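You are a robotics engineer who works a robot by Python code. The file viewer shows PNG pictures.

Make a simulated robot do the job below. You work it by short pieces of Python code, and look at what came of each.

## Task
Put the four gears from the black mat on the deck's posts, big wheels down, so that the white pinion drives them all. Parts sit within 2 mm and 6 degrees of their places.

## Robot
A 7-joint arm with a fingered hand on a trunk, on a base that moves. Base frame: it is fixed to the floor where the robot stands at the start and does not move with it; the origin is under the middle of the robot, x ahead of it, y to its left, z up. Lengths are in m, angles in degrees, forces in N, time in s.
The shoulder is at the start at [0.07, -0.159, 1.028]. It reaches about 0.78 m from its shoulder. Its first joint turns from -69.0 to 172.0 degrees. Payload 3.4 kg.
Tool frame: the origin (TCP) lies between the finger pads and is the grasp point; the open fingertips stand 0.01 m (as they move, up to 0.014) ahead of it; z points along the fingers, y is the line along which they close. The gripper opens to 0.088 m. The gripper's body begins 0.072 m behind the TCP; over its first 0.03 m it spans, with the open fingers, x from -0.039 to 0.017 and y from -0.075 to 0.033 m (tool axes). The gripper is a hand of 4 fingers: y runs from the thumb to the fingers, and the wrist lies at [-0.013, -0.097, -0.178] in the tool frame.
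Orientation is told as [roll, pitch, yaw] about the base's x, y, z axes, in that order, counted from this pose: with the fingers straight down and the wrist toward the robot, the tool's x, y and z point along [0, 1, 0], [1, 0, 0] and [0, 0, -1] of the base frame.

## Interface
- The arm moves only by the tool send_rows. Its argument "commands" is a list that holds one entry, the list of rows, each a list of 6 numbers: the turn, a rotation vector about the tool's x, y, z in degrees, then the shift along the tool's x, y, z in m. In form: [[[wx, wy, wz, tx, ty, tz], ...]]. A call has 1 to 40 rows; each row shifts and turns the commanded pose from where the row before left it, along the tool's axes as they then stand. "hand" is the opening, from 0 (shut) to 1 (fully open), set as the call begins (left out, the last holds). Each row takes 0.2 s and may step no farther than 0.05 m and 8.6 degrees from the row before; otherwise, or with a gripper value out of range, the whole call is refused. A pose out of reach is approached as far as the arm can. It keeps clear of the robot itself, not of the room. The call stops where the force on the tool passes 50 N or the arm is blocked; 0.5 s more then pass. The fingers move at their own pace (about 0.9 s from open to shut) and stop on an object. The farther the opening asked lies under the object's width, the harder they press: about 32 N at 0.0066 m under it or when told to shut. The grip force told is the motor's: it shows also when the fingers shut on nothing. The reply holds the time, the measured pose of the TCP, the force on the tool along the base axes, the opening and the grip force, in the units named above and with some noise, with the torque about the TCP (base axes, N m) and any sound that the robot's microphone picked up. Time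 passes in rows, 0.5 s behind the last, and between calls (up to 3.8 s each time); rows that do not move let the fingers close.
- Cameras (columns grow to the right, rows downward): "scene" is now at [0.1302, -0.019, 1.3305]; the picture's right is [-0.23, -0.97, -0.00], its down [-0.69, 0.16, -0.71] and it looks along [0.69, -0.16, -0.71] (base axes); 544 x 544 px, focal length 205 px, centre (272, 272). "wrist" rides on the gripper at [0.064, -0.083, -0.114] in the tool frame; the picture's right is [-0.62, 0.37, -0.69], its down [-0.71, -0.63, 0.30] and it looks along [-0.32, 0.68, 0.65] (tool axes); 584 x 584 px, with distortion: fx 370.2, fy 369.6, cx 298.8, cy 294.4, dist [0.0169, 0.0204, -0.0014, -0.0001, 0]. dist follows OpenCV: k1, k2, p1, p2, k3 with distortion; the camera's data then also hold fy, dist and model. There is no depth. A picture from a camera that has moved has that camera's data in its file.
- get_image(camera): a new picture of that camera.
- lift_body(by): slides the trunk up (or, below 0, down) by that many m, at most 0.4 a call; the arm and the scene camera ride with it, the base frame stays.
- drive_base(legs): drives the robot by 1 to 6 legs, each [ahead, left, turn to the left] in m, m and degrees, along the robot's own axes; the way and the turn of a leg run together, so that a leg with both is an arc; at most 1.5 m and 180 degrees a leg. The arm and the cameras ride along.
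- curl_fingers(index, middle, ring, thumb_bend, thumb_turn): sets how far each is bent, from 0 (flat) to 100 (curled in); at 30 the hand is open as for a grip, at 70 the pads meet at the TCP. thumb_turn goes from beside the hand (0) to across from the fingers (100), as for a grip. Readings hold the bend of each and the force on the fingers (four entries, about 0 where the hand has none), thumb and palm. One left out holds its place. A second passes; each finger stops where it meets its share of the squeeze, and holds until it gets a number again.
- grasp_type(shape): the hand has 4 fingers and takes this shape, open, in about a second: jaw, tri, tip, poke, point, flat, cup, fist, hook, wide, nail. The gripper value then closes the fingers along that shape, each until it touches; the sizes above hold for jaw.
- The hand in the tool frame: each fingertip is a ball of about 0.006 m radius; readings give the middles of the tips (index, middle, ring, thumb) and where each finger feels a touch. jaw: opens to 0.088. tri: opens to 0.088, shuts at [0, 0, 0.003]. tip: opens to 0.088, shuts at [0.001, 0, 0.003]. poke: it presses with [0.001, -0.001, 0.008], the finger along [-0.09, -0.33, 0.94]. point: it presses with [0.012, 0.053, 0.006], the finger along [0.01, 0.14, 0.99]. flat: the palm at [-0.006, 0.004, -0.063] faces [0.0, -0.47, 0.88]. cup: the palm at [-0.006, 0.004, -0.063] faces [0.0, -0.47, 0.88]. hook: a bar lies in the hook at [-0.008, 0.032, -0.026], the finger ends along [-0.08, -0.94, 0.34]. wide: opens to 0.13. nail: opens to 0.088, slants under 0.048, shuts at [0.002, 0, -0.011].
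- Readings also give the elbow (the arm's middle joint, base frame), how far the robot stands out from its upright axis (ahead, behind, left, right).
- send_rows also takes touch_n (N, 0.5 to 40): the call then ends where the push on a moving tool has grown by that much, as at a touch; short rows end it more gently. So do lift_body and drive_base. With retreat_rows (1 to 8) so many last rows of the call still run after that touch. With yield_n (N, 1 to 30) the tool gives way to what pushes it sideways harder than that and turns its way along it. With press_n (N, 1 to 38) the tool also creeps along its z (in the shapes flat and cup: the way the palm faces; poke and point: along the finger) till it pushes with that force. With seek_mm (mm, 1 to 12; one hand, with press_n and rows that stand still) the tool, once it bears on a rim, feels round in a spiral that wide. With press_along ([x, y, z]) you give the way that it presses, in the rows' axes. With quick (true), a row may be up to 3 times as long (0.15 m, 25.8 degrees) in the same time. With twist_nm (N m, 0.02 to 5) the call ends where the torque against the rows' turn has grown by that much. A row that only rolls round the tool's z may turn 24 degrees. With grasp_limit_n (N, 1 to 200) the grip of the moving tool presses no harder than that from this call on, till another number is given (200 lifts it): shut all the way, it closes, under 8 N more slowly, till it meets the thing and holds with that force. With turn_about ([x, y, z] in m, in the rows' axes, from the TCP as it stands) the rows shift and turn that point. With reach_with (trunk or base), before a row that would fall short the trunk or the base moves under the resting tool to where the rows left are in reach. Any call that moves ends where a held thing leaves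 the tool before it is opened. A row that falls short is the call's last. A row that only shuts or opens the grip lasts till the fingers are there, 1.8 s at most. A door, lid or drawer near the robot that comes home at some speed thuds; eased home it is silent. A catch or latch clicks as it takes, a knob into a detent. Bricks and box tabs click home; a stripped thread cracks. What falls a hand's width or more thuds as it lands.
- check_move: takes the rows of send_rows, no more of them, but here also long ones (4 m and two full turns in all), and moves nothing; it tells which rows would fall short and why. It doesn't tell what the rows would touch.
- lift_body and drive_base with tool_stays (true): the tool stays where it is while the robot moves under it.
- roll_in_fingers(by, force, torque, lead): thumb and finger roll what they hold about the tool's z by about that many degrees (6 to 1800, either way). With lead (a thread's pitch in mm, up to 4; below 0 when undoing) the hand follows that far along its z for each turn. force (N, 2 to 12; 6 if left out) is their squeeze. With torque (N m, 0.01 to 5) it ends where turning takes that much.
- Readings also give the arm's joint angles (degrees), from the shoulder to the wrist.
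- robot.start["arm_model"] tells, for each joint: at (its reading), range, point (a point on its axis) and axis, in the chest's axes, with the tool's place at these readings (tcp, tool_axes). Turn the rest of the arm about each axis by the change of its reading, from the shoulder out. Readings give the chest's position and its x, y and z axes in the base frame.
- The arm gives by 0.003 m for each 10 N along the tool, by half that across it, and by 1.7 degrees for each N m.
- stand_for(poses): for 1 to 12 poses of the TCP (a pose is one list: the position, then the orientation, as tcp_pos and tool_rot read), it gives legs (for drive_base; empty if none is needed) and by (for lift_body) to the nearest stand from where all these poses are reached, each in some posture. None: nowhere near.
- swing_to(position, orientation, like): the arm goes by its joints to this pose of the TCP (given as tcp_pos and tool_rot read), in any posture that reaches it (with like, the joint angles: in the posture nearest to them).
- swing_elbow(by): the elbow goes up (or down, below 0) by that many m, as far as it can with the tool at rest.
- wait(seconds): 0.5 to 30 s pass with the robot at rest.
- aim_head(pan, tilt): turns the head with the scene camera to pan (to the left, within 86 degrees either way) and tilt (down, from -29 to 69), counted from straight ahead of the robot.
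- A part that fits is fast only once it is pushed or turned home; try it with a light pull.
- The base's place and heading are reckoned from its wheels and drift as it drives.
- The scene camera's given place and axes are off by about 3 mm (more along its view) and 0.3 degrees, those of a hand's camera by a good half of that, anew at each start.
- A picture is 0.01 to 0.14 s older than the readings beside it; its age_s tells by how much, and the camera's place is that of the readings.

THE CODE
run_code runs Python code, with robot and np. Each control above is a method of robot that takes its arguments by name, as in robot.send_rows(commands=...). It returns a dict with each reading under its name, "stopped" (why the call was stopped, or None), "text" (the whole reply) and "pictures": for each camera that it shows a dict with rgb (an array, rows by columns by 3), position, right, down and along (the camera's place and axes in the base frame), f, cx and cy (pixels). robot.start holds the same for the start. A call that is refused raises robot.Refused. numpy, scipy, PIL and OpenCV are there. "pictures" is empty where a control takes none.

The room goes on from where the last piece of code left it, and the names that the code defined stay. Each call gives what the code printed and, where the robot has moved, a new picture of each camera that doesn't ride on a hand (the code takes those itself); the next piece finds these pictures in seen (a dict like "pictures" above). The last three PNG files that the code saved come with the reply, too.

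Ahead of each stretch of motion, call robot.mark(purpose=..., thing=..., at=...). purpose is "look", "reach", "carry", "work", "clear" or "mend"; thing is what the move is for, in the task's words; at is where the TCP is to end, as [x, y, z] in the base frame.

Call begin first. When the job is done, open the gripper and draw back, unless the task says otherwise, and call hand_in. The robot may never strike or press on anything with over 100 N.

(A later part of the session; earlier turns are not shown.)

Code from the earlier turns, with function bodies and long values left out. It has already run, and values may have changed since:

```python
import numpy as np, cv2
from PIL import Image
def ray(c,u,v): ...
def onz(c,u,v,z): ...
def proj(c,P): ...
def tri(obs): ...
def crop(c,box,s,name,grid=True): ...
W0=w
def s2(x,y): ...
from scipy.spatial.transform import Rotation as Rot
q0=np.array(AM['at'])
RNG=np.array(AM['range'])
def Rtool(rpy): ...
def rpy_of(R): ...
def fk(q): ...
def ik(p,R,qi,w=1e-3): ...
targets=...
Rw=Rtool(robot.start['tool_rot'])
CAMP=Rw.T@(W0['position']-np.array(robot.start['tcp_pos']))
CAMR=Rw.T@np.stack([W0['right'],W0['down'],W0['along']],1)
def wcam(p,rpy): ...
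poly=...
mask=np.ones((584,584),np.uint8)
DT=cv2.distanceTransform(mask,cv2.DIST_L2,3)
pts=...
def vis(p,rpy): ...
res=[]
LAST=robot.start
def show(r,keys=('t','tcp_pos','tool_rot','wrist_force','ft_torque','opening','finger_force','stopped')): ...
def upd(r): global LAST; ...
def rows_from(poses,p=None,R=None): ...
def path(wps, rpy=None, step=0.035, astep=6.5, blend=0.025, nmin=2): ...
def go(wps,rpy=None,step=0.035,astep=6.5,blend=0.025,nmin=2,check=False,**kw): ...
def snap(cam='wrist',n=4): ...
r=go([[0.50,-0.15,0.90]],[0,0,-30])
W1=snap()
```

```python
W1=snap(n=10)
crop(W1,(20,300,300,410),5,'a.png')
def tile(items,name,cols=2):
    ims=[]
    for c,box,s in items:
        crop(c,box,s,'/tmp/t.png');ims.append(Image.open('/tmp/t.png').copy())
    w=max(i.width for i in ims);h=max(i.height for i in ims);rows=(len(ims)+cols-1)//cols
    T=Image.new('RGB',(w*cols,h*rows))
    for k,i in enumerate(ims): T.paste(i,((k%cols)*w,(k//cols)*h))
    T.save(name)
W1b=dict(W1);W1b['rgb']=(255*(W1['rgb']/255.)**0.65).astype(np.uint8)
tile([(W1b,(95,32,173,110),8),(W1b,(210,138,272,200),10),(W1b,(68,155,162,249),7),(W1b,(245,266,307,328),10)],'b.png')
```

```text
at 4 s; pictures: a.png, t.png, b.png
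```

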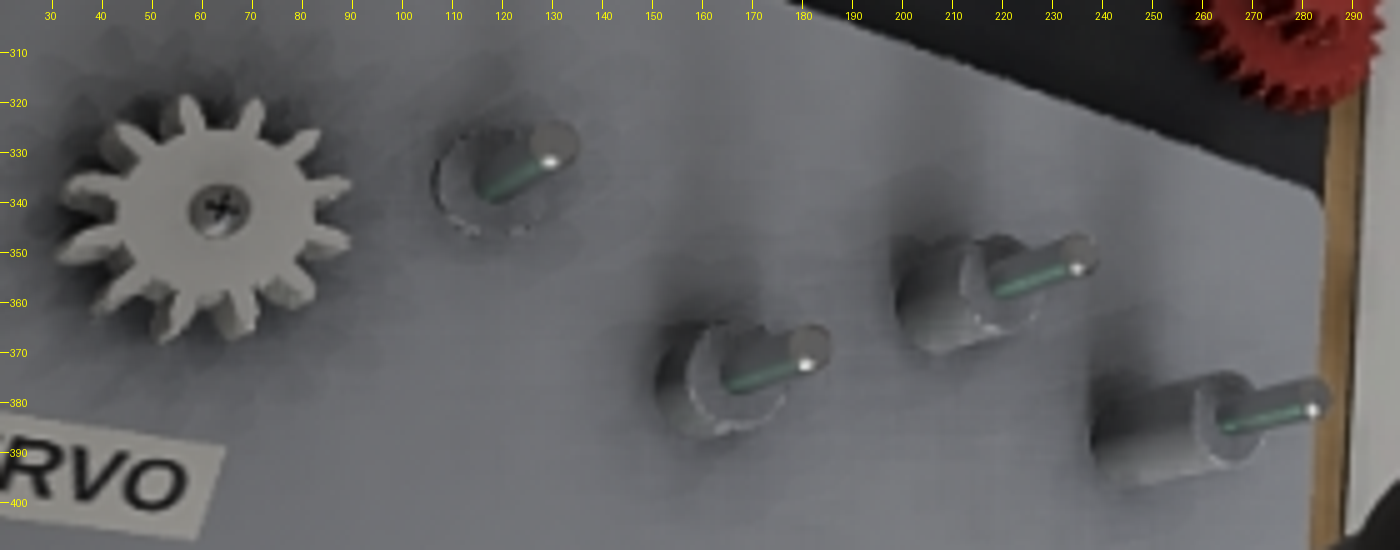

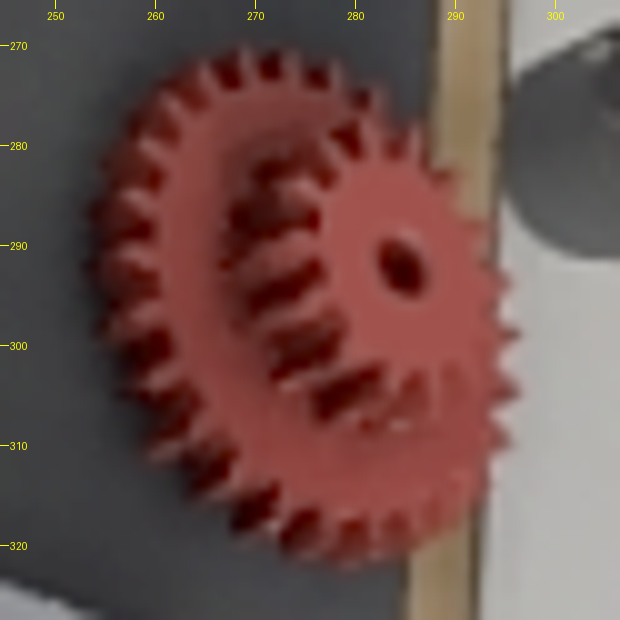

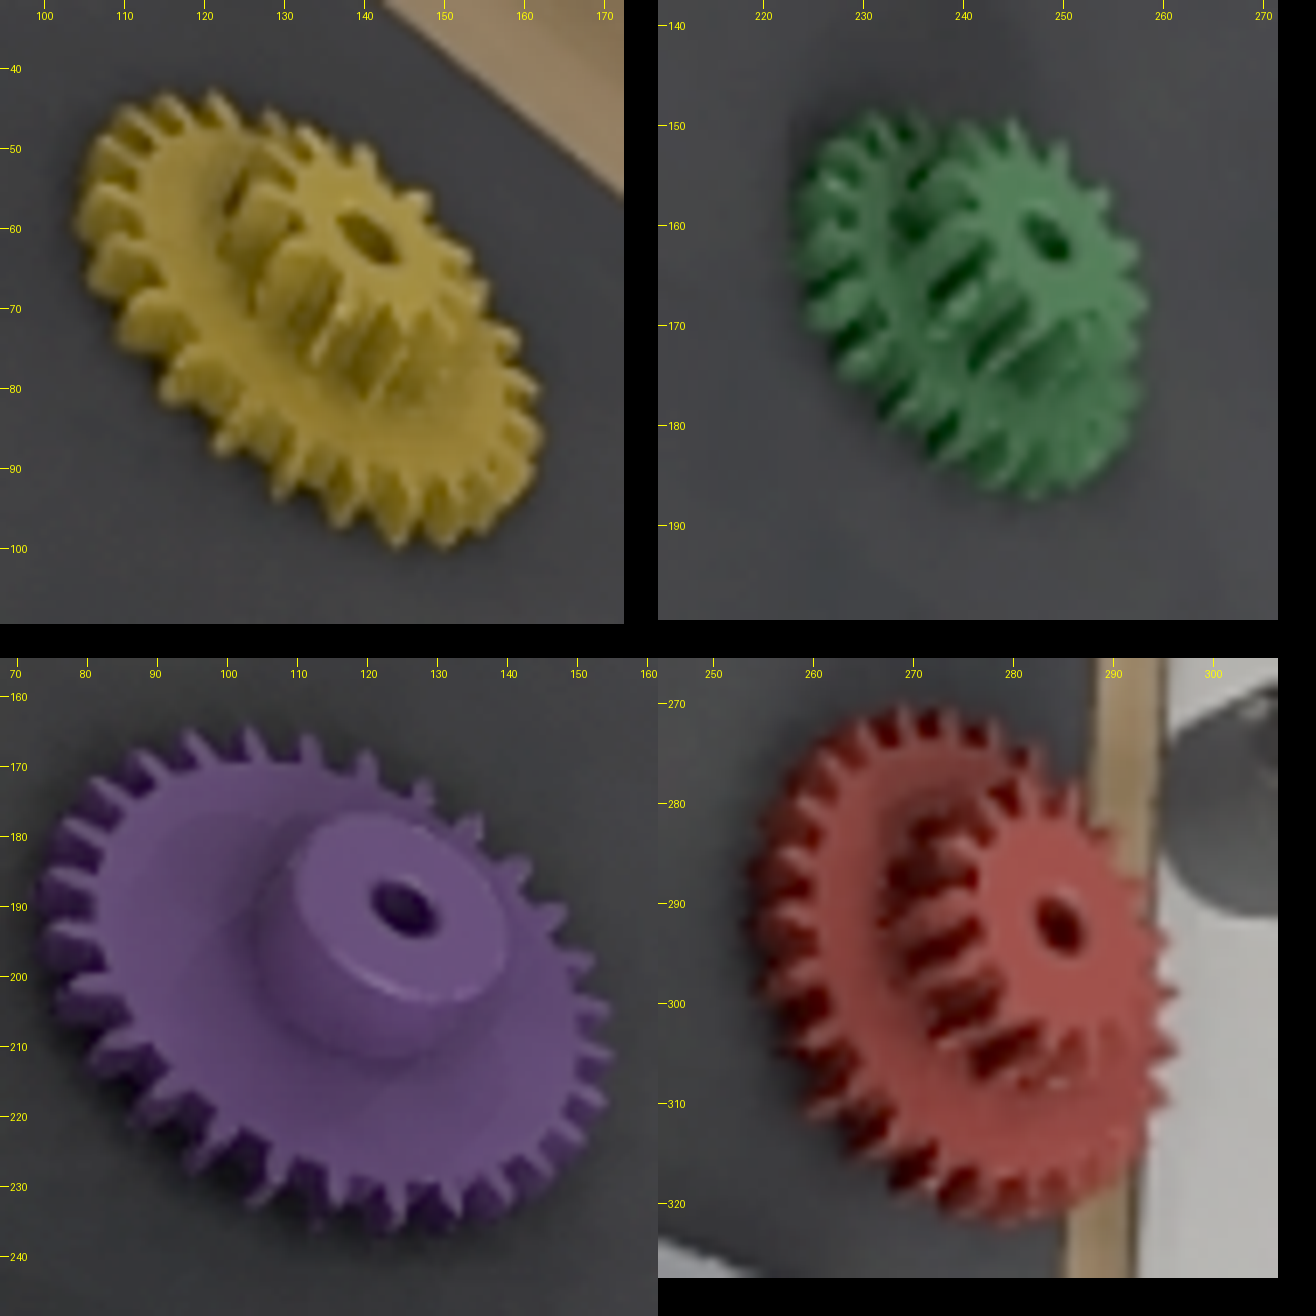

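```python
import os
def tile(items,name,cols=2):
    ims=[]
    for it in items:
        if isinstance(it,tuple):
            crop(*it,'/tmp/t.bmp');ims.append(Image.open('/tmp/t.bmp').copy())
        else: ims.append(it)
    w=max(i.width for i in ims);h=max(i.height for i in ims);rows=(len(ims)+cols-1)//cols
    T=Image.new('RGB',(w*cols,h*rows))
    for k,i in enumerate(ims): T.paste(i,((k%cols)*w,(k//cols)*h))
    T.save(name)
print('pinion',tri([(W1,63.4,341.6),(W0,269.1,559.2)]))
print('red top',tri([(W1,284.6,292.3),(W0,383.2,538.1)]))
print('p1 shoulder',tri([(W1,118.3,336),(W0,289.5,558)]))
print('p1 tip',tri([(W1,130.5,328.4),(W0,302,562)]))
for n,uv in dict(yel=(140.5,61.4),grn=(248.5,161.4),pur=(125.3,190.4),red=(284.6,292.3)).items(): print(n,onz(W1,*uv,0.752))
def ortho(c,ctr,z,half=0.035,n=560,gam=0.65):
    g=np.linspace(half,-half,n);Y,X=np.meshgrid(g,g)
    uv=proj(c,np.stack([ctr[0]+X.ravel(),ctr[1]+Y.ravel(),np.full(n*n,z)],1)).astype(np.float32)
    im=cv2.remap(c['rgb'],uv[:,0].reshape(n,n),uv[:,1].reshape(n,n),cv2.INTER_CUBIC)
    return Image.fromarray((255*(im/255.)**gam).astype(np.uint8))
tile([ortho(W1,onz(W1,*uv,0.752),0.740) for uv in [(140.5,61.4),(248.5,161.4),(125.3,190.4),(284.6,292.3)]],'b.png')
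```

```text
pinion (array([ 0.52635155, -0.09688293,  0.77397137]), [0.0005687405841411919, 0.0005687405841412884])
red top (array([ 0.62601059, -0.27788369,  0.75442755]), [0.0009551712487594555, 0.0009551712487596353])
p1 shoulder (array([ 0.53908274, -0.12689204,  0.76606491]), [0.00045101704573413816, 0.00045101704573420446])
p1 tip (array([ 0.53909003, -0.1273165 ,  0.78369184]), [0.0011881630270843492, 0.0011881630270842729])
yel [ 0.80059683 -0.09826639  0.752     ]
grn [ 0.76865106 -0.22277271  0.752     ]
pur [ 0.65952882 -0.11223553  0.752     ]
red [ 0.62867005 -0.2807564   0.752     ]
at 4 s; pictures: b.png
```

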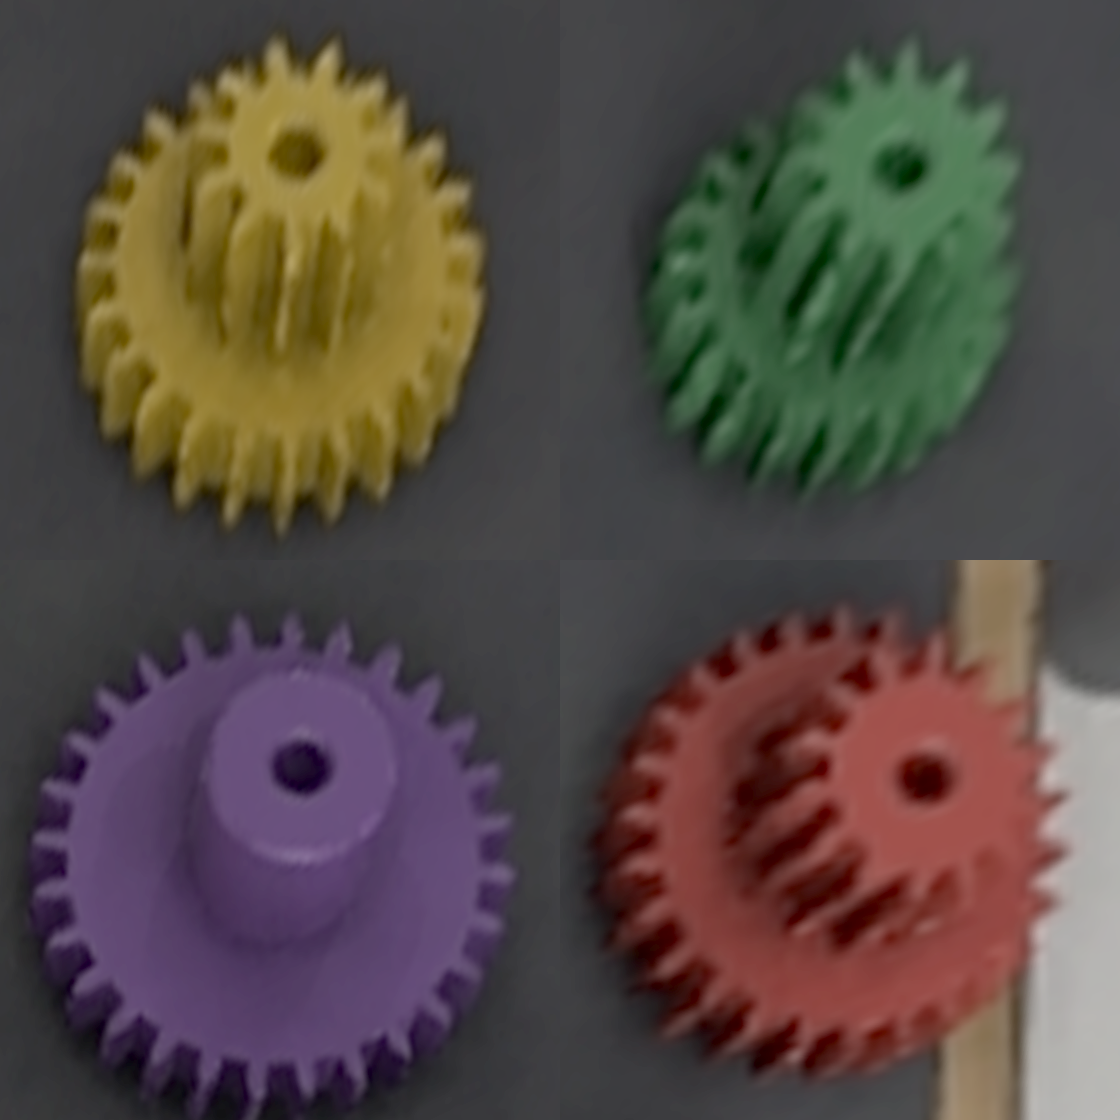

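```python
tips=dict(p1=(130.5,328.4),p2=(181.3,368.6),p3=(234.8,350.7),p4=(281.8,379.4))
sh=dict(p1=(118.3,336),p2=(167,375.3),p3=(219.7,356.6),p4=(265.3,383.8))
for dz in (0.006,0.007,0.008,0.009):
    Ps=[np.array([0.52635,-0.0969,0.774])]+[onz(W1,*sh[k],0.766+i*dz) for i,k in enumerate(sh)]
    Pt=[onz(W1,*tips[k],0.783+i*dz) for i,k in enumerate(sh)]
    print(dz,[round(1000*np.linalg.norm((Ps[i+1]-Ps[i])[:2]),1) for i in range(4)],[(1000*(a-b)[:2]).round(1) for a,b in zip(Pt,Ps[1:])])
    print(np.round(Ps,4))
tile([ortho(W1,(0.53,-0.125),0.766,half=0.05,n=700),ortho(W1,(0.53,-0.205),0.766,half=0.05,n=700)],'a.png')
tile([ortho(W1,onz(W1,*uv,0.753),0.753,half=0.022) for uv in [(140.5,61.4),(248.5,161.4),(125.3,190.4),(284.6,292.3)]],'b.png')
```

```text
0.006 [np.float64(32.9), np.float64(39.8), np.float64(39.8), np.float64(42.2)] [array([ 1. , -0.8]), array([ 1.7, -1.1]), array([ 1.2, -1.4]), array([ 1.1, -2.1])]
[[ 0.5264 -0.0969  0.774 ]
 [ 0.5396 -0.127   0.766 ]
 [ 0.5187 -0.1609  0.772 ]
 [ 0.5376 -0.1959  0.778 ]
 [ 0.5227 -0.2355  0.784 ]]
0.007 [np.float64(32.9), np.float64(39.5), np.float64(38.9), np.float64(41.2)] [array([ 1. , -0.8]), array([ 1.7, -1. ]), array([ 1.2, -1.3]), array([ 1. , -1.8])]
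[[ 0.5264 -0.0969  0.774 ]
 [ 0.5396 -0.127   0.766 ]
 [ 0.5185 -0.1604  0.773 ]
 [ 0.5369 -0.1947  0.78  ]
 [ 0.5219 -0.2331  0.787 ]]
0.008 [np.float64(32.9), np.float64(39.3), np.float64(38.1), np.float64(40.2)] [array([ 1. , -0.8]), array([ 1.7, -1. ]), array([ 1.1, -1.2]), array([ 1. , -1.6])]
[[ 0.5264 -0.0969  0.774 ]
 [ 0.5396 -0.127   0.766 ]
 [ 0.5183 -0.16    0.774 ]
 [ 0.5362 -0.1935  0.782 ]
 [ 0.521  -0.2307  0.79  ]]
0.009 [np.float64(32.9), np.float64(39.0), np.float64(37.2), np.float64(39.1)] [array([ 1. , -0.8]), array([ 1.6, -1. ]), array([ 1. , -1.1]), array([ 0.9, -1.4])]
[[ 0.5264 -0.0969  0.774 ]
 [ 0.5396 -0.127   0.766 ]
 [ 0.518  -0.1595  0.775 ]
 [ 0.5356 -0.1923  0.784 ]
 [ 0.5202 -0.2283  0.793 ]]
at 4 s; pictures: a.png, b.png
```

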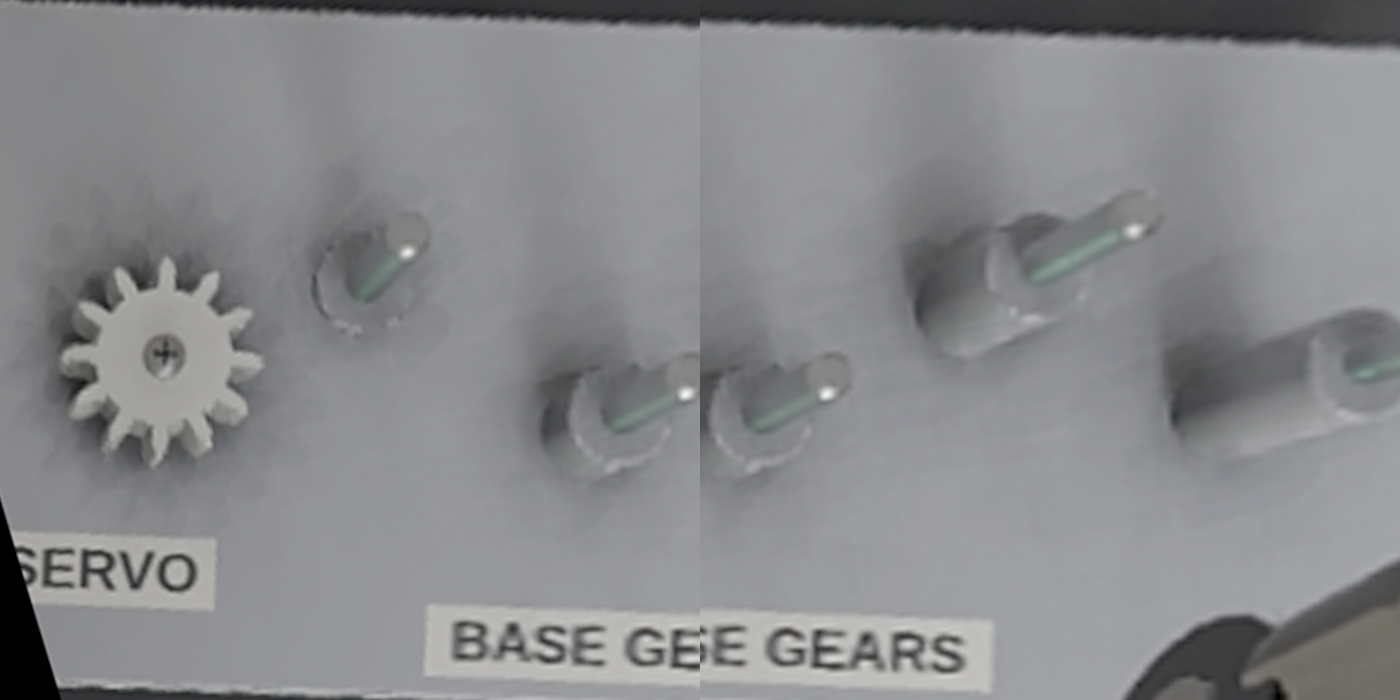

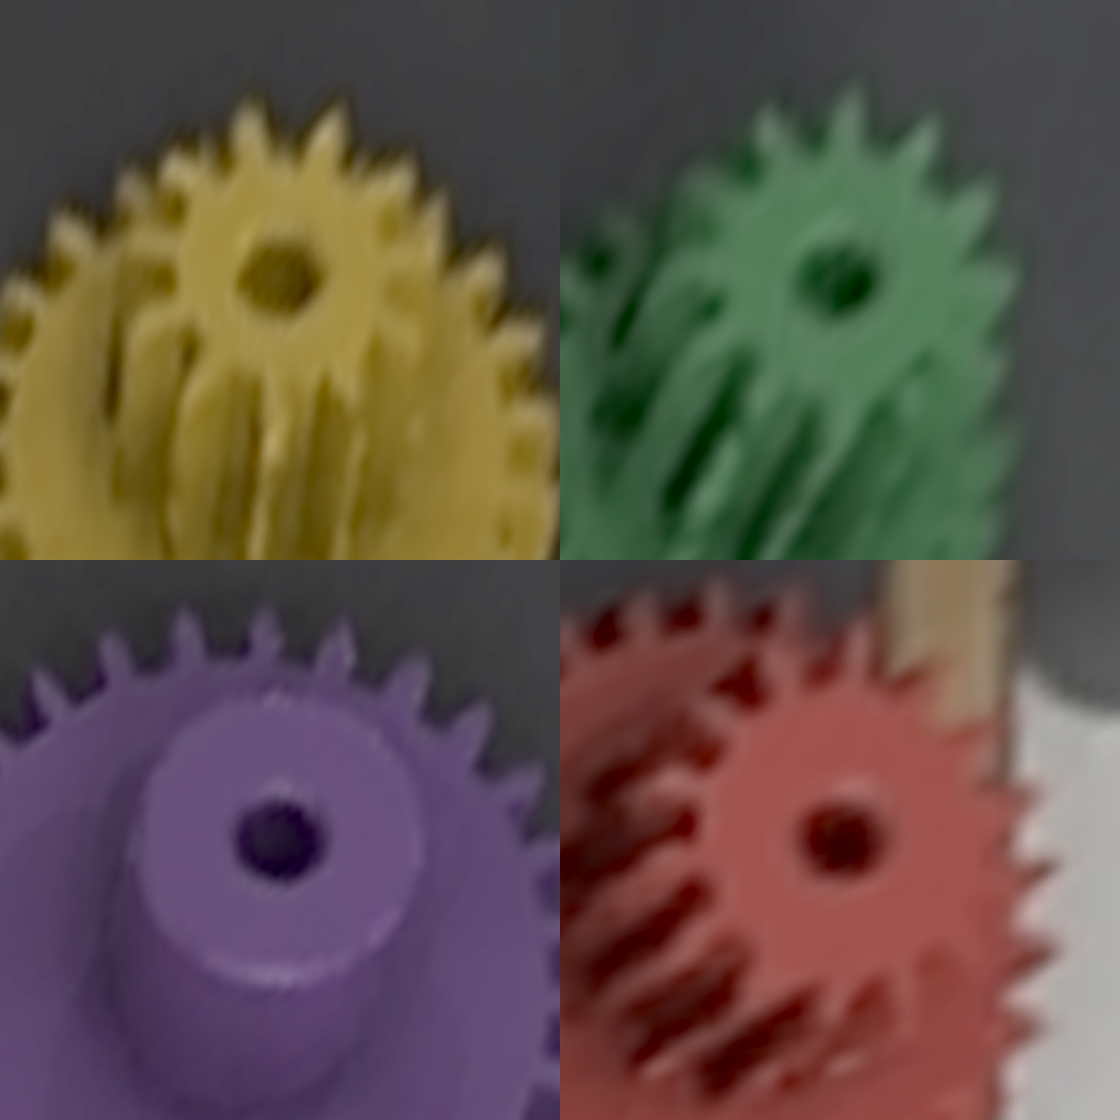

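```python
robot.mark(purpose='reach',thing='green gear',at=[0.768,-0.222,0.75])
r=upd(robot.drive_base(legs=[[0.10,0,0]]));print(r['text'])
W2=snap(n=10);Image.fromarray(W2['rgb']).resize((1168,1168),Image.BICUBIC).save('w2.png')
```

```text
t: 5.1
tcp_pos: [0.6037, -0.1499, 0.8973]
tool_rot: [-0.1, 0.1, -29.9]
wrist_force: [0.4, -1.1, 0.1]
ft_torque: [0.0, 0.02, 0.01]
opening: 0.0867
finger_force: 0.2
shape: tri
bend: [31.0, 30.0, 95.0, 30.0, 97.0]
finger forces: [0.0, 0.1, 0.0, 0.0, 0.0, 0.0]
fingertips: [[0.0067, 0.0487, 0.0011], [-0.007, 0.0499, 0.0029], [-0.0204, -0.0057, -0.0464], [-0.0003, -0.0502, 0.0011]]
joint angles: [152.4, 20.5, 22.3, 117.1, 91.8, 46.7, -75.9]
elbow: [0.3195, -0.246, 1.2508]
trunk travel left (down, up): [-0.65, 0.19]
robot x, y, heading: [0.0998, 0.0006, 0.2]
stands out: [0.557, 0.225, 0.226, 0.315]
chest position: [0.1014, -0.0009, 1.0269]
chest axes: [[1.0, 0.0004, -0.0011], [-0.0004, 1.0, 0.001], [0.0011, -0.001, 1.0]]
head pan, tilt: [-13.1, 44.9]
at 5 s; pictures: scene, w2.png
```

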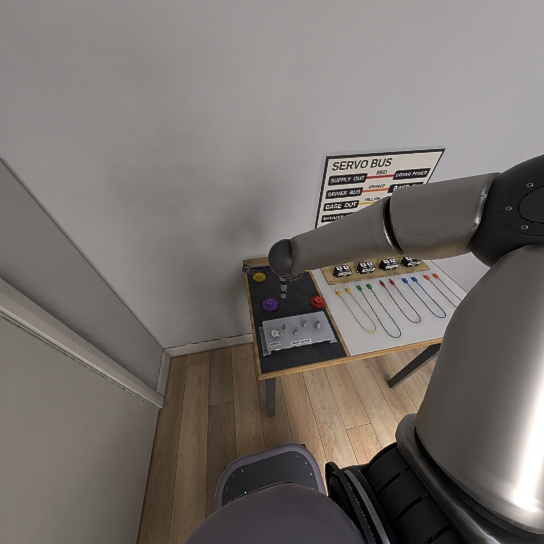

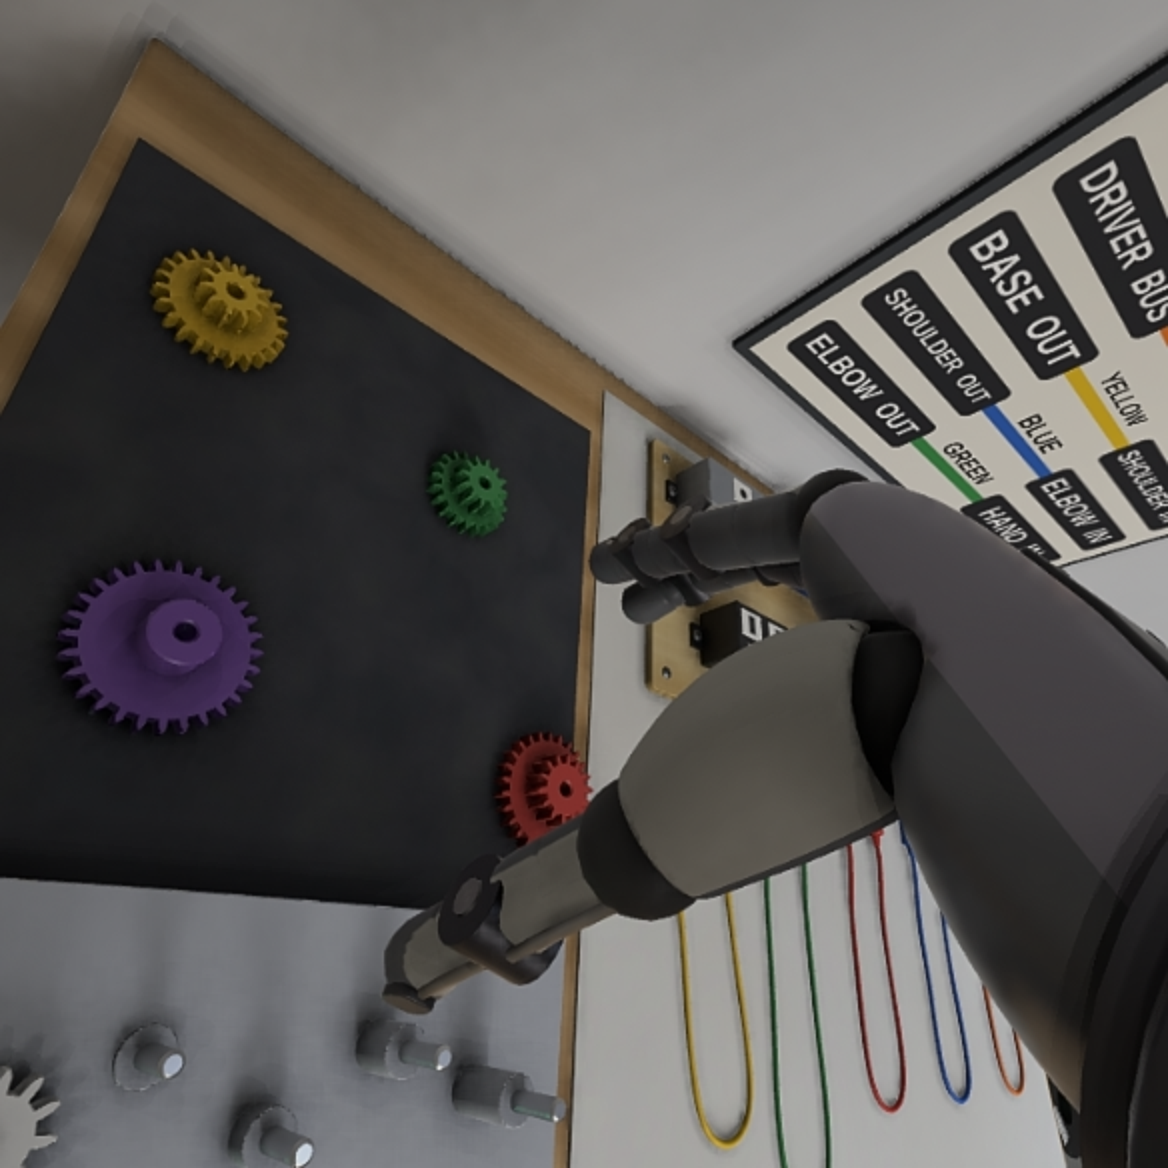

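```python
def gam(c,g=0.65):
    d=dict(c);d['rgb']=(255*(c['rgb']/255.)**g).astype(np.uint8);return d
W2b=gam(W2)
tile([(W2b,(50,505,170,584),9),(W2b,(170,495,290,574),9)],'a.png',cols=1)
tile([(W2b,(70,115,150,195),8),(W2b,(202,215,266,279),10),(W2b,(24,270,134,380),6),(W2b,(240,362,304,426),10)],'b.png')
```

```text
at 5 s; pictures: a.png, b.png
```

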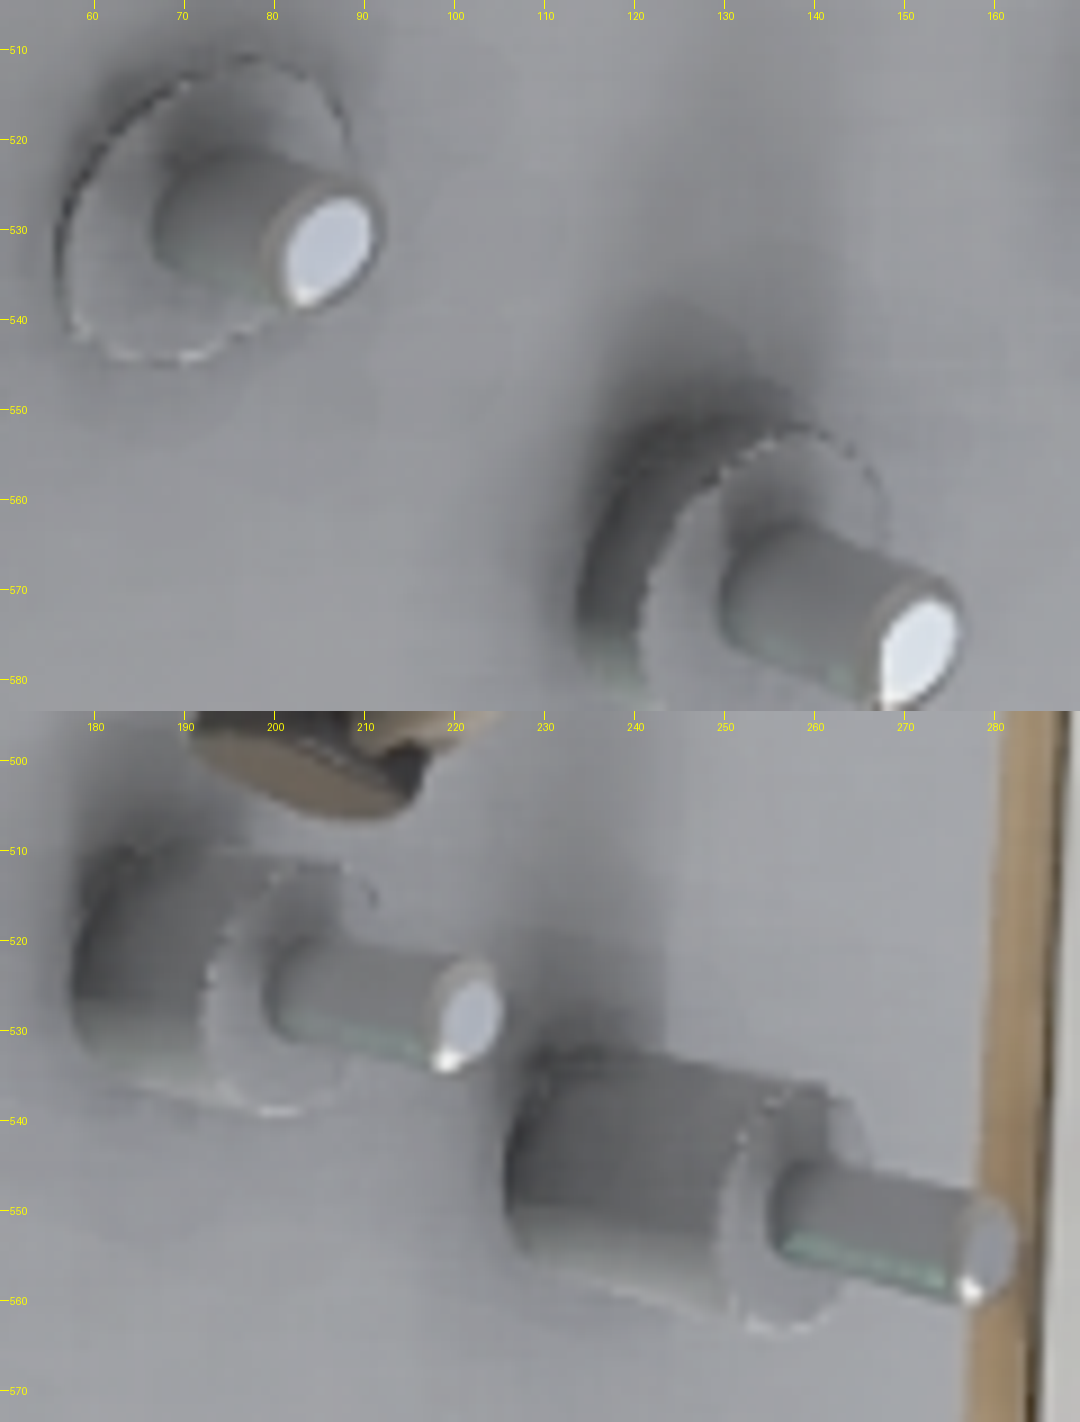

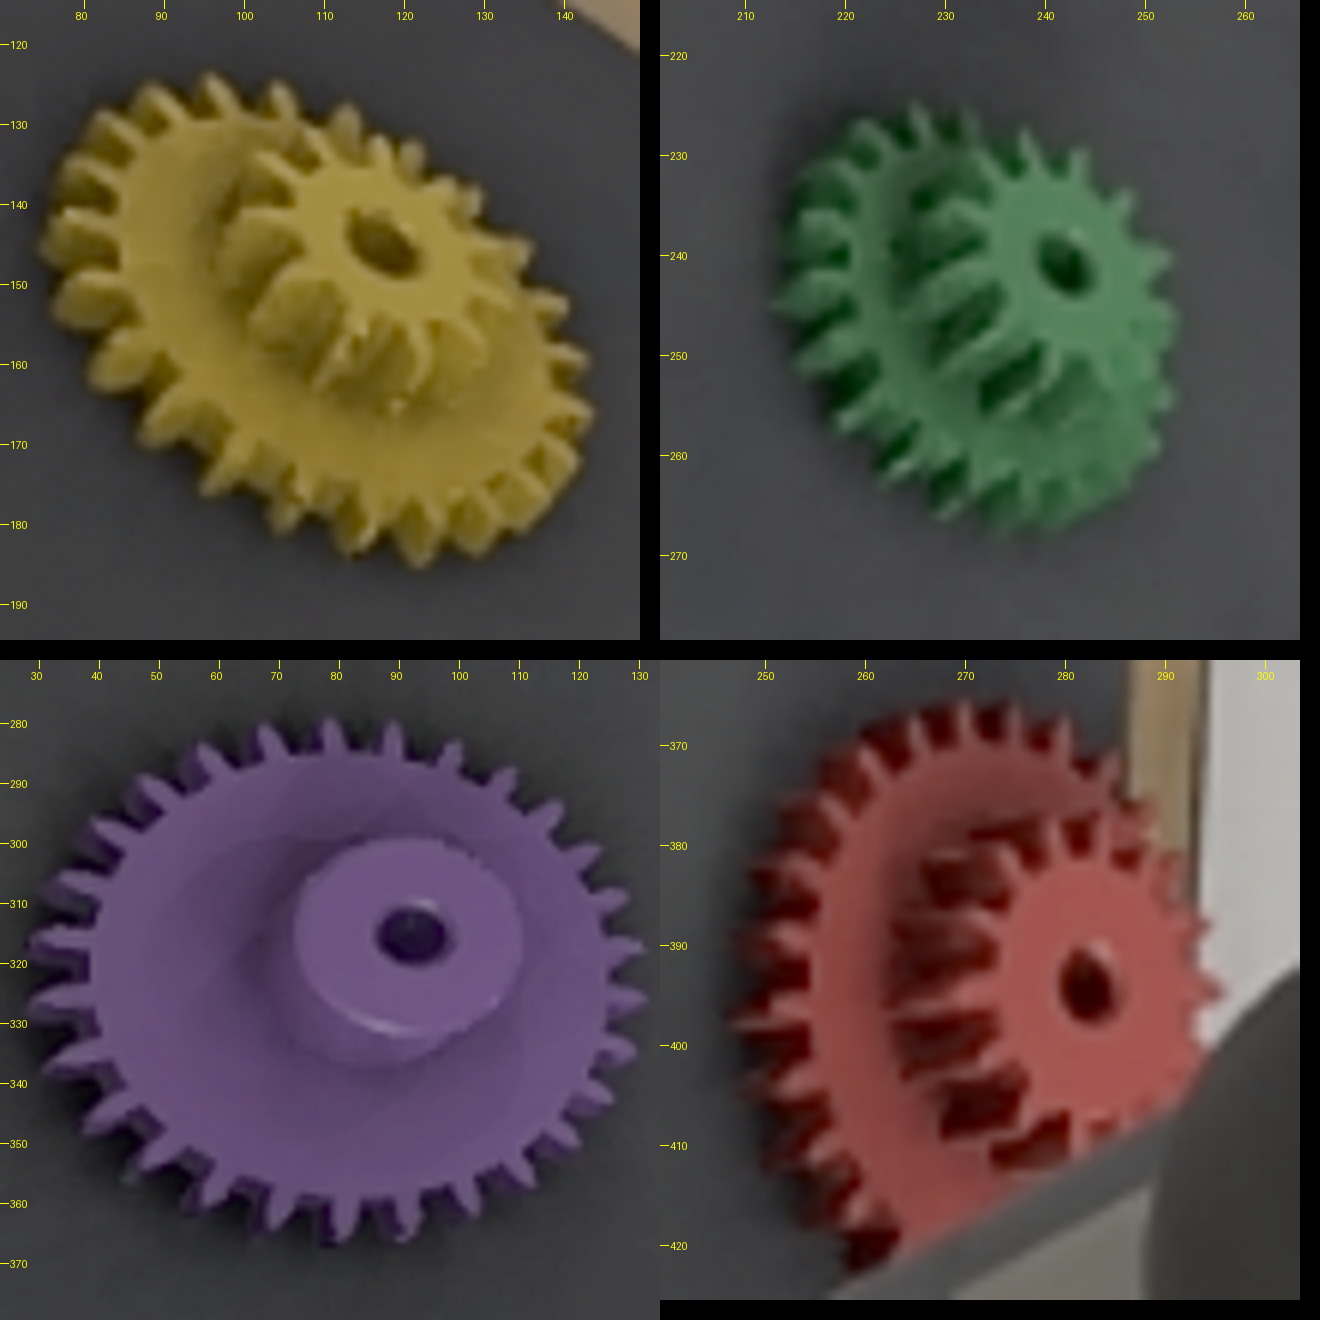

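```python
o2=dict(p1=(86.0,532.2),p2=(151.4,576.9),p3=(221.8,528.3),p4=(279.6,554.4),s1=(72.8,528),s2=(134.8,570),s3=(202.5,525.2),s4=(257.8,549.7),yel=(117.2,145),grn=(242.2,240.7),pur=(92.4,315),red=(282.4,393.8))
o1=dict(p1=(130.5,328.4),p2=(181.3,368.6),p3=(234.8,350.7),p4=(281.8,379.4),s1=sh['p1'],s2=sh['p2'],s3=sh['p3'],s4=sh['p4'],yel=(140.5,61.2),grn=(248.5,161.2),pur=(125.3,190.2),red=(284.6,292.1))
PP={}
for k in o1:
    P,e=tri([(W1,*o1[k]),(W2,*o2[k])]);PP[k]=P;print(k,P.round(4),round(e[0]*1000,2))
print([round(1000*np.linalg.norm((PP['p%d'%(i+1)]-PP['p%d'%i])[:2]),1) for i in (1,2,3)],[round(1000*np.linalg.norm((PP['s%d'%(i+1)]-PP['s%d'%i])[:2]),1) for i in (1,2,3)])
tile([ortho(W2,PP[k],PP[k][2],half=0.022) for k in ('yel','grn','pur','red')],'b.png')
```

```text
p1 [ 0.5375 -0.125   0.7918] 0.06
p2 [ 0.5174 -0.1565  0.8005] 0.17
p3 [ 0.5346 -0.1899  0.8068] 0.31
p4 [ 0.5198 -0.2261  0.8147] 0.4
s1 [ 0.5376 -0.125   0.7721] 0.11
s2 [ 0.517  -0.1576  0.7792] 0.07
s3 [ 0.5345 -0.19    0.7874] 0.2
s4 [ 0.5197 -0.2264  0.7949] 0.26
yel [ 0.7913 -0.0968  0.7593] 0.21
grn [ 0.7606 -0.218   0.7589] 0.19
pur [ 0.6518 -0.1096  0.7623] 0.26
red [ 0.625  -0.2753  0.7578] 0.22
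[np.float64(37.4), np.float64(37.6), np.float64(39.1)] [np.float64(38.5), np.float64(36.8), np.float64(39.3)]
at 5 s; pictures: b.png
```

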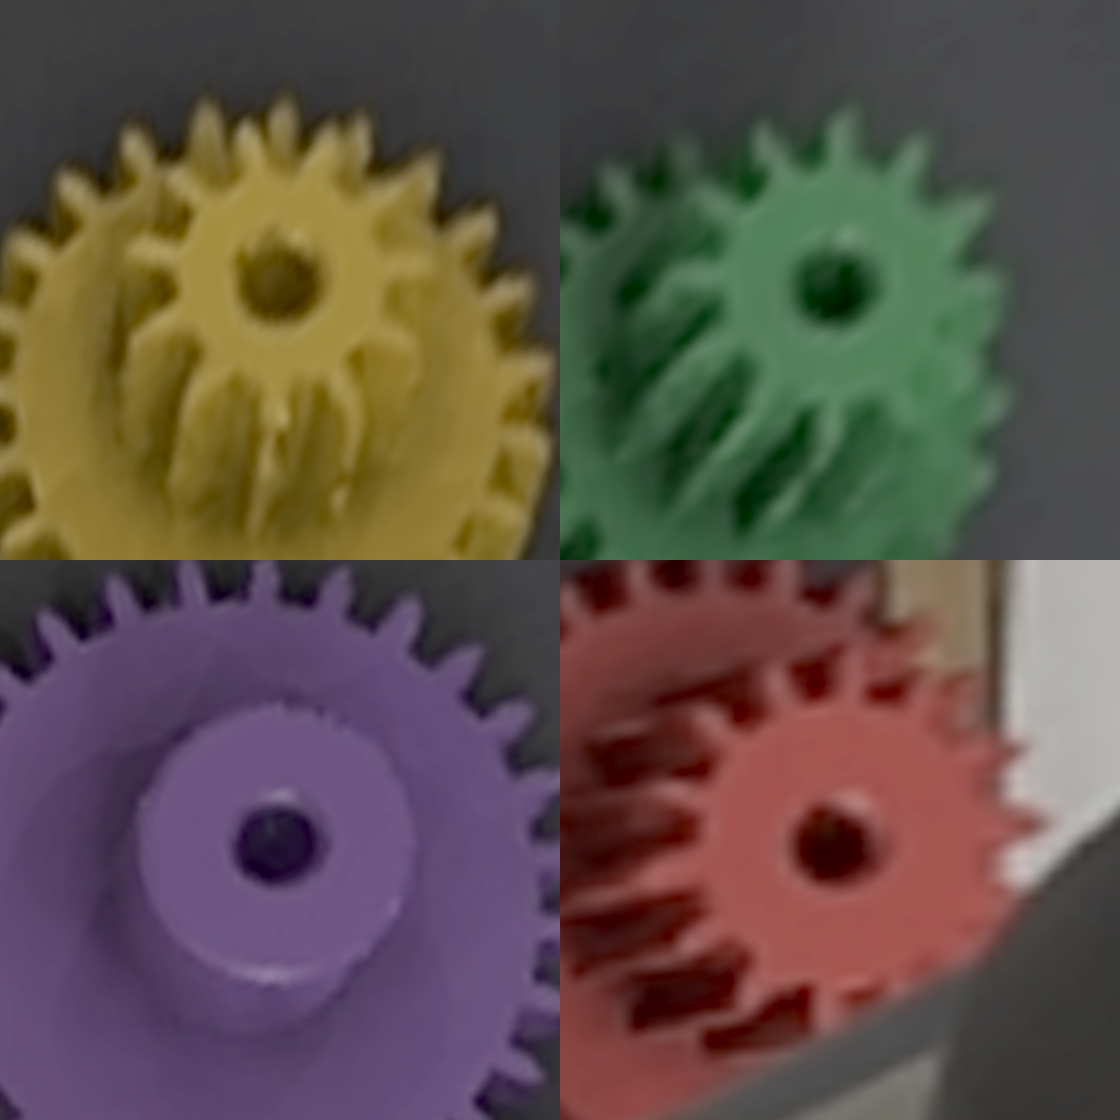

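```python
for c in (W1,W2):
    R=Rtool(c['rot']);print(R.T@(c['position']-c['tcp']))
def prof(N,ph,tp=(2.7,2.3,0.9),add=2.0,ded=2.5):
    if N==0:
        a=np.linspace(0,2*np.pi,40,endpoint=False);return np.stack([np.cos(a),np.sin(a)],1)*0.011
    rr=np.array([N-ded,N,N+add,N+add,N,N-ded]);w=np.array([-tp[0],-tp[1],-tp[2],tp[2],tp[1],tp[0]])/2
    a=(np.radians(ph)+2*np.pi*np.arange(N)/N)[:,None]+(w/rr)[None]
    return np.stack([(rr*np.cos(a)).ravel(),(rr*np.sin(a)).ravel()],1)/1000
def circ(r,n=32):
    a=np.linspace(0,2*np.pi,n,endpoint=False);return np.stack([np.cos(a),np.sin(a)],1)*r
SS=4
def render(c,box,solids):
    # solids: (outline xy, z0, z1, origin, R, label_top, label_side); drawn in order. side labels get 6 bins by normal
    L=np.zeros(((box[3]-box[1])*SS,(box[2]-box[0])*SS),np.uint8)
    def px(P): return np.round((((proj(c,P)-box[:2]+.5)*SS-.5).clip(-5e3,5e3))*16).astype(np.int32)
    for xy,z0,z1,o,R,lt,ls in solids:
        B=np.c_[xy,np.full(len(xy),z0)]@R.T+o;T=np.c_[xy,np.full(len(xy),z1)]@R.T+o
        b,t=px(B),px(T)
        if z1>z0:
            e=np.roll(B,-1,0)-B;nrm=np.cross(e,R[:,2]);v=c['position']-B
            vis_=(nrm*v).sum(1)>0;d=np.linalg.norm((v+v-e)[:,:2],axis=1)
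            bn=((np.arctan2(nrm[:,1],nrm[:,0])/(2*np.pi)*8)%8).astype(int)%8
            for i in np.argsort(-d):
                if vis_[i]:
                    j=(i+1)%len(xy);cv2.fillConvexPoly(L,np.array([b[i],b[j],t[j],t[i]]),int(ls+bn[i]),cv2.LINE_8,4)
        cv2.fillPoly(L,[t],int(lt),cv2.LINE_8,4)
    return L
GE={'grn':(20,12),'red':(26,14),'yel':(24,11),'pur':(28,0)}
def gear_solids(N,top,ph1,ph2,H,h1,R=np.eye(3),base=0,rb=0.0034):
    o=np.array(top)
    return [(prof(N[0],ph1),-H,-H+h1,o,R,base+1,base+4),(prof(N[1],ph2),-H+h1,0,o,R,base+2,base+12),(circ(rb),0,0,o,R,base+3,0)]
def resid(c,box,solids,valid=None,out=False,blur=0.6):
    L=render(c,box,solids);h,w=box[3]-box[1],box[2]-box[0]
    I=(c['rgb'][box[1]:box[3],box[0]:box[2]].astype(np.float32)/255)**0.7
    labs=np.unique(L)
    F=np.stack([cv2.GaussianBlur(cv2.resize((L==l).astype(np.float32),(w,h),interpolation=cv2.INTER_AREA),(0,0),blur) for l in labs],-1).reshape(h*w,-1)
    m=np.ones(h*w,np.float32) if valid is None else valid[box[1]:box[3],box[0]:box[2]].ravel().astype(np.float32)
    Fm=F*m[:,None];col=np.linalg.solve(Fm.T@Fm+1e-3*np.eye(len(labs)),Fm.T@I.reshape(-1,3))
    M=(F@col).reshape(h,w,3)
    if out: return I,M,m.reshape(h,w)
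    return ((M-I).reshape(-1,3)*m[:,None]).ravel()
def gn(f,x0,steps,it=10):
    x=np.array(x0,float);steps=np.array(steps,float);r=f(x);idx=np.nonzero(steps)[0]
    for k in range(it):
        J=np.stack([(f(x+np.eye(len(x))[i]*steps[i])-f(x-np.eye(len(x))[i]*steps[i]))/2 for i in idx],1)
        d=-np.linalg.solve(J.T@J+1e-6*np.eye(len(idx)),J.T@r);ok=False
        best=None
        for a in (2,1,.4):
            xn=x.copy();xn[idx]+=a*d*steps[idx];rn=f(xn)
            if rn@rn<(r@r if best is None else best[1]@best[1]): best=(xn,rn)
        if best is None: break
        x,r=best
    return x,float(r@r)
def boxfor(c,top,rad,H=0.02,pad=4):
    P=np.vstack([np.c_[circ(rad),np.full(32,z)]+top for z in(-H,-H+.007)]+[np.c_[circ(.016),np.zeros(32)]+top]);uv=proj(c,P)
    return np.array([max(0,uv[:,0].min()-pad),max(0,uv[:,1].min()-pad),min(584,uv[:,0].max()+pad),min(584,uv[:,1].max()+pad)]).astype(int)
def cmp_img(c,box,solids,valid=None,w=450):
    I,M,m=resid(c,box,solids,valid,out=True);s=w/max(I.shape[:2])
    M=M*(0.4+0.6*m[...,None])
    return [Image.fromarray(cv2.resize((X.clip(0,1)*255).astype(np.uint8),None,fx=s,fy=s,interpolation=cv2.INTER_CUBIC)) for X in(I,M)]
import time;t0=time.time();ims=[];FIT={}
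for k,c in (('pur',W2),('yel',W2),('grn',W2),('red',W1)):
    o,d=ray(c,*(o2 if c is W2 else o1)[k]);top=o+d*(0.756-o[2])/d[2]
    box=boxfor(c,top,(GE[k][0]+4)/1000)
    valid=np.ones((584,584),bool)
    if k=='red': valid[:,287:]=False
    for dn in (-1,0,1):
        N=(GE[k][0]+dn,GE[k][1]);tp=o+d*np.linalg.norm(top-o)*(N[0]+1)/(GE[k][0]+1)
        f=lambda x:resid(c,box,gear_solids(N,x[:3],x[3],x[4],x[5],x[6]),valid)
        p1=min(np.arange(0,360/N[0],2.5),key=lambda a:(f([*tp,a,0,.019,.007])**2).sum())
        p2=min(np.arange(0,360/max(N[1],12),4),key=lambda a:(f([*tp,p1,a,.019,.007])**2).sum())
        x,e=gn(f,[*tp,p1,p2,.019,.007],[3e-4,3e-4,3e-4,.7,1.2*(N[1]>0),3e-4,3e-4])
        print(k,N,x.round(4),round(e,2))
        if dn==0: FIT[k]=x;ims+=cmp_img(c,box,gear_solids(N,x[:3],*x[3:]),valid,330)
print(time.time()-t0);tile(ims,'a.png',4)
```

```text
[ 0.0650554  -0.08285798 -0.1129    ]
[ 0.06438376 -0.08347761 -0.11416702]
pur (27, 0) [ 0.6508 -0.1089  0.7637  9.5364  0.      0.0214  0.0109] 100.65
pur (28, 0) [ 0.6525 -0.1102  0.7587  8.3127  0.      0.034   0.02  ] 44.86
pur (29, 0) [ 0.655  -0.112   0.7513  0.2399  0.      0.0368  0.0252] 68.62
yel (23, 11) [ 7.86100e-01 -9.59000e-02  7.64600e-01  1.03580e+01  1.28353e+01
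  1.58000e-02  5.10000e-03] 41.87
yel (24, 11) [ 7.94700e-01 -9.71000e-02  7.55500e-01  7.77330e+00  1.30068e+01
  1.82000e-02  5.80000e-03] 52.8
yel (25, 11) [ 8.02500e-01 -9.90000e-02  7.46900e-01  8.69750e+00  1.30447e+01
  1.83000e-02  4.40000e-03] 46.93
grn (19, 12) [ 7.53500e-01 -2.11800e-01  7.67700e-01  9.52080e+00  2.70856e+01
  1.94000e-02  7.80000e-03] 14.82
grn (20, 12) [ 7.61900e-01 -2.18900e-01  7.56700e-01  1.49798e+01  2.68123e+01
  2.02000e-02  9.50000e-03] 13.53
grn (21, 12) [ 7.7170e-01 -2.2720e-01  7.4410e-01  2.7043e+00  2.6606e+01  1.9700e-02
  8.9000e-03] 15.09
red (25, 14) [ 6.20200e-01 -2.68900e-01  7.66100e-01  1.16110e+01  2.09602e+01
  1.96000e-02  7.70000e-03] 27.0
red (26, 14) [ 6.26400e-01 -2.77300e-01  7.56100e-01  1.53160e+00  2.09992e+01
  1.95000e-02  8.30000e-03] 25.78
red (27, 14) [ 6.32100e-01 -2.85300e-01  7.46900e-01  5.72560e+00  2.00317e+01
  2.03000e-02  9.60000e-03] 28.74
9.528513193130493
at 5 s; pictures: a.png
```

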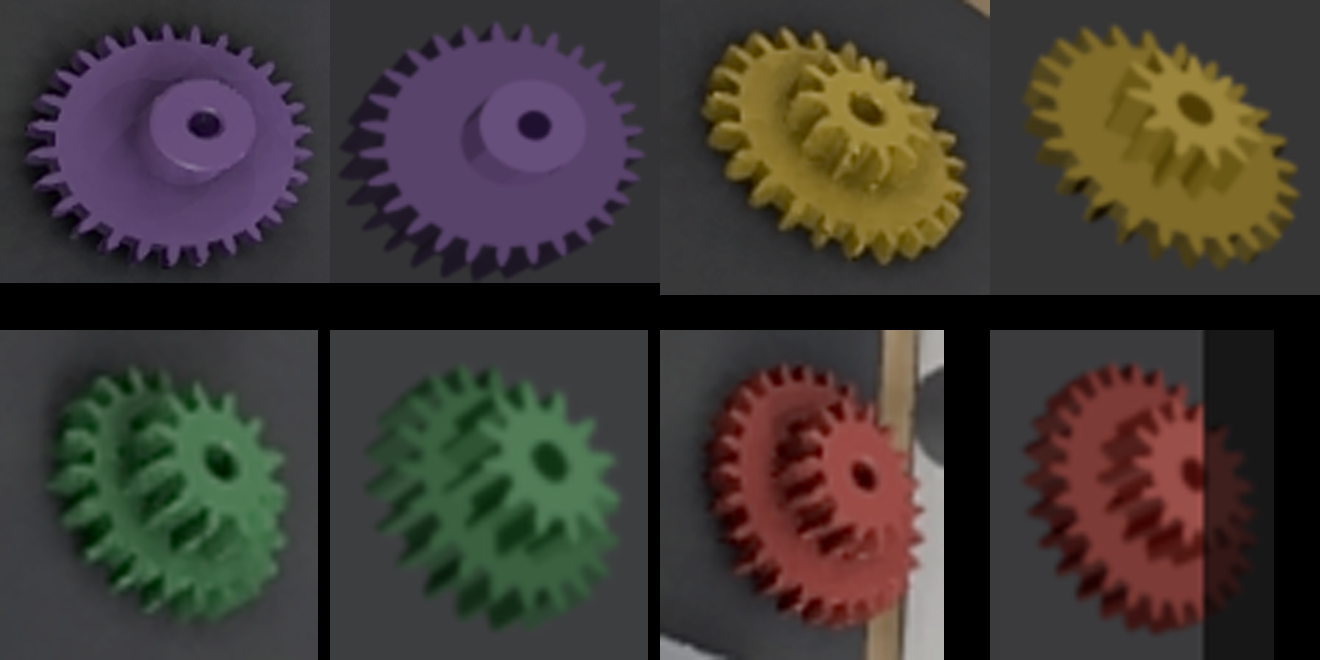

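```python
ims=[]
for k,c in (('yel',W2),('grn',W2),('red',W1),('red',W2)):
    o,d=ray(c,*(o2 if c is W2 else o1)[k]);top=o+d*(0.7565-o[2])/d[2]
    ims.append(ortho(c,top,0.7565-0.012,half=0.032,n=640))
    a=np.radians(np.arange(0,360,.5));r_=(GE[k][0]+0.2)/1000
    uv=proj(c,np.c_[top[0]+r_*np.cos(a),top[1]+r_*np.sin(a),np.full(len(a),top[2]-.012)]).astype(np.float32)
    v=cv2.remap(c['rgb'].max(2).astype(np.float32),uv[None,:,0],uv[None,:,1],cv2.INTER_CUBIC)[0]
    F=np.abs(np.fft.rfft(v));print(k,top.round(4),{n:int(F[n]) for n in range(GE[k][0]-3,GE[k][0]+4)})
tile(ims,'a.png')
```

```text
yel [ 0.7938 -0.097   0.7565] {21: 3548, 22: 2016, 23: 7751, 24: 4529, 25: 4349, 26: 993, 27: 730}
grn [ 0.7624 -0.2194  0.7565] {17: 1148, 18: 1807, 19: 3745, 20: 3816, 21: 956, 22: 775, 23: 226}
red [ 0.626  -0.2768  0.7565] {23: 630, 24: 1854, 25: 6006, 26: 2595, 27: 859, 28: 2218, 29: 1423}
red [ 0.6253 -0.2762  0.7565] {23: 1734, 24: 1909, 25: 5970, 26: 2702, 27: 731, 28: 1865, 29: 1268}
at 5 s; pictures: a.png
```

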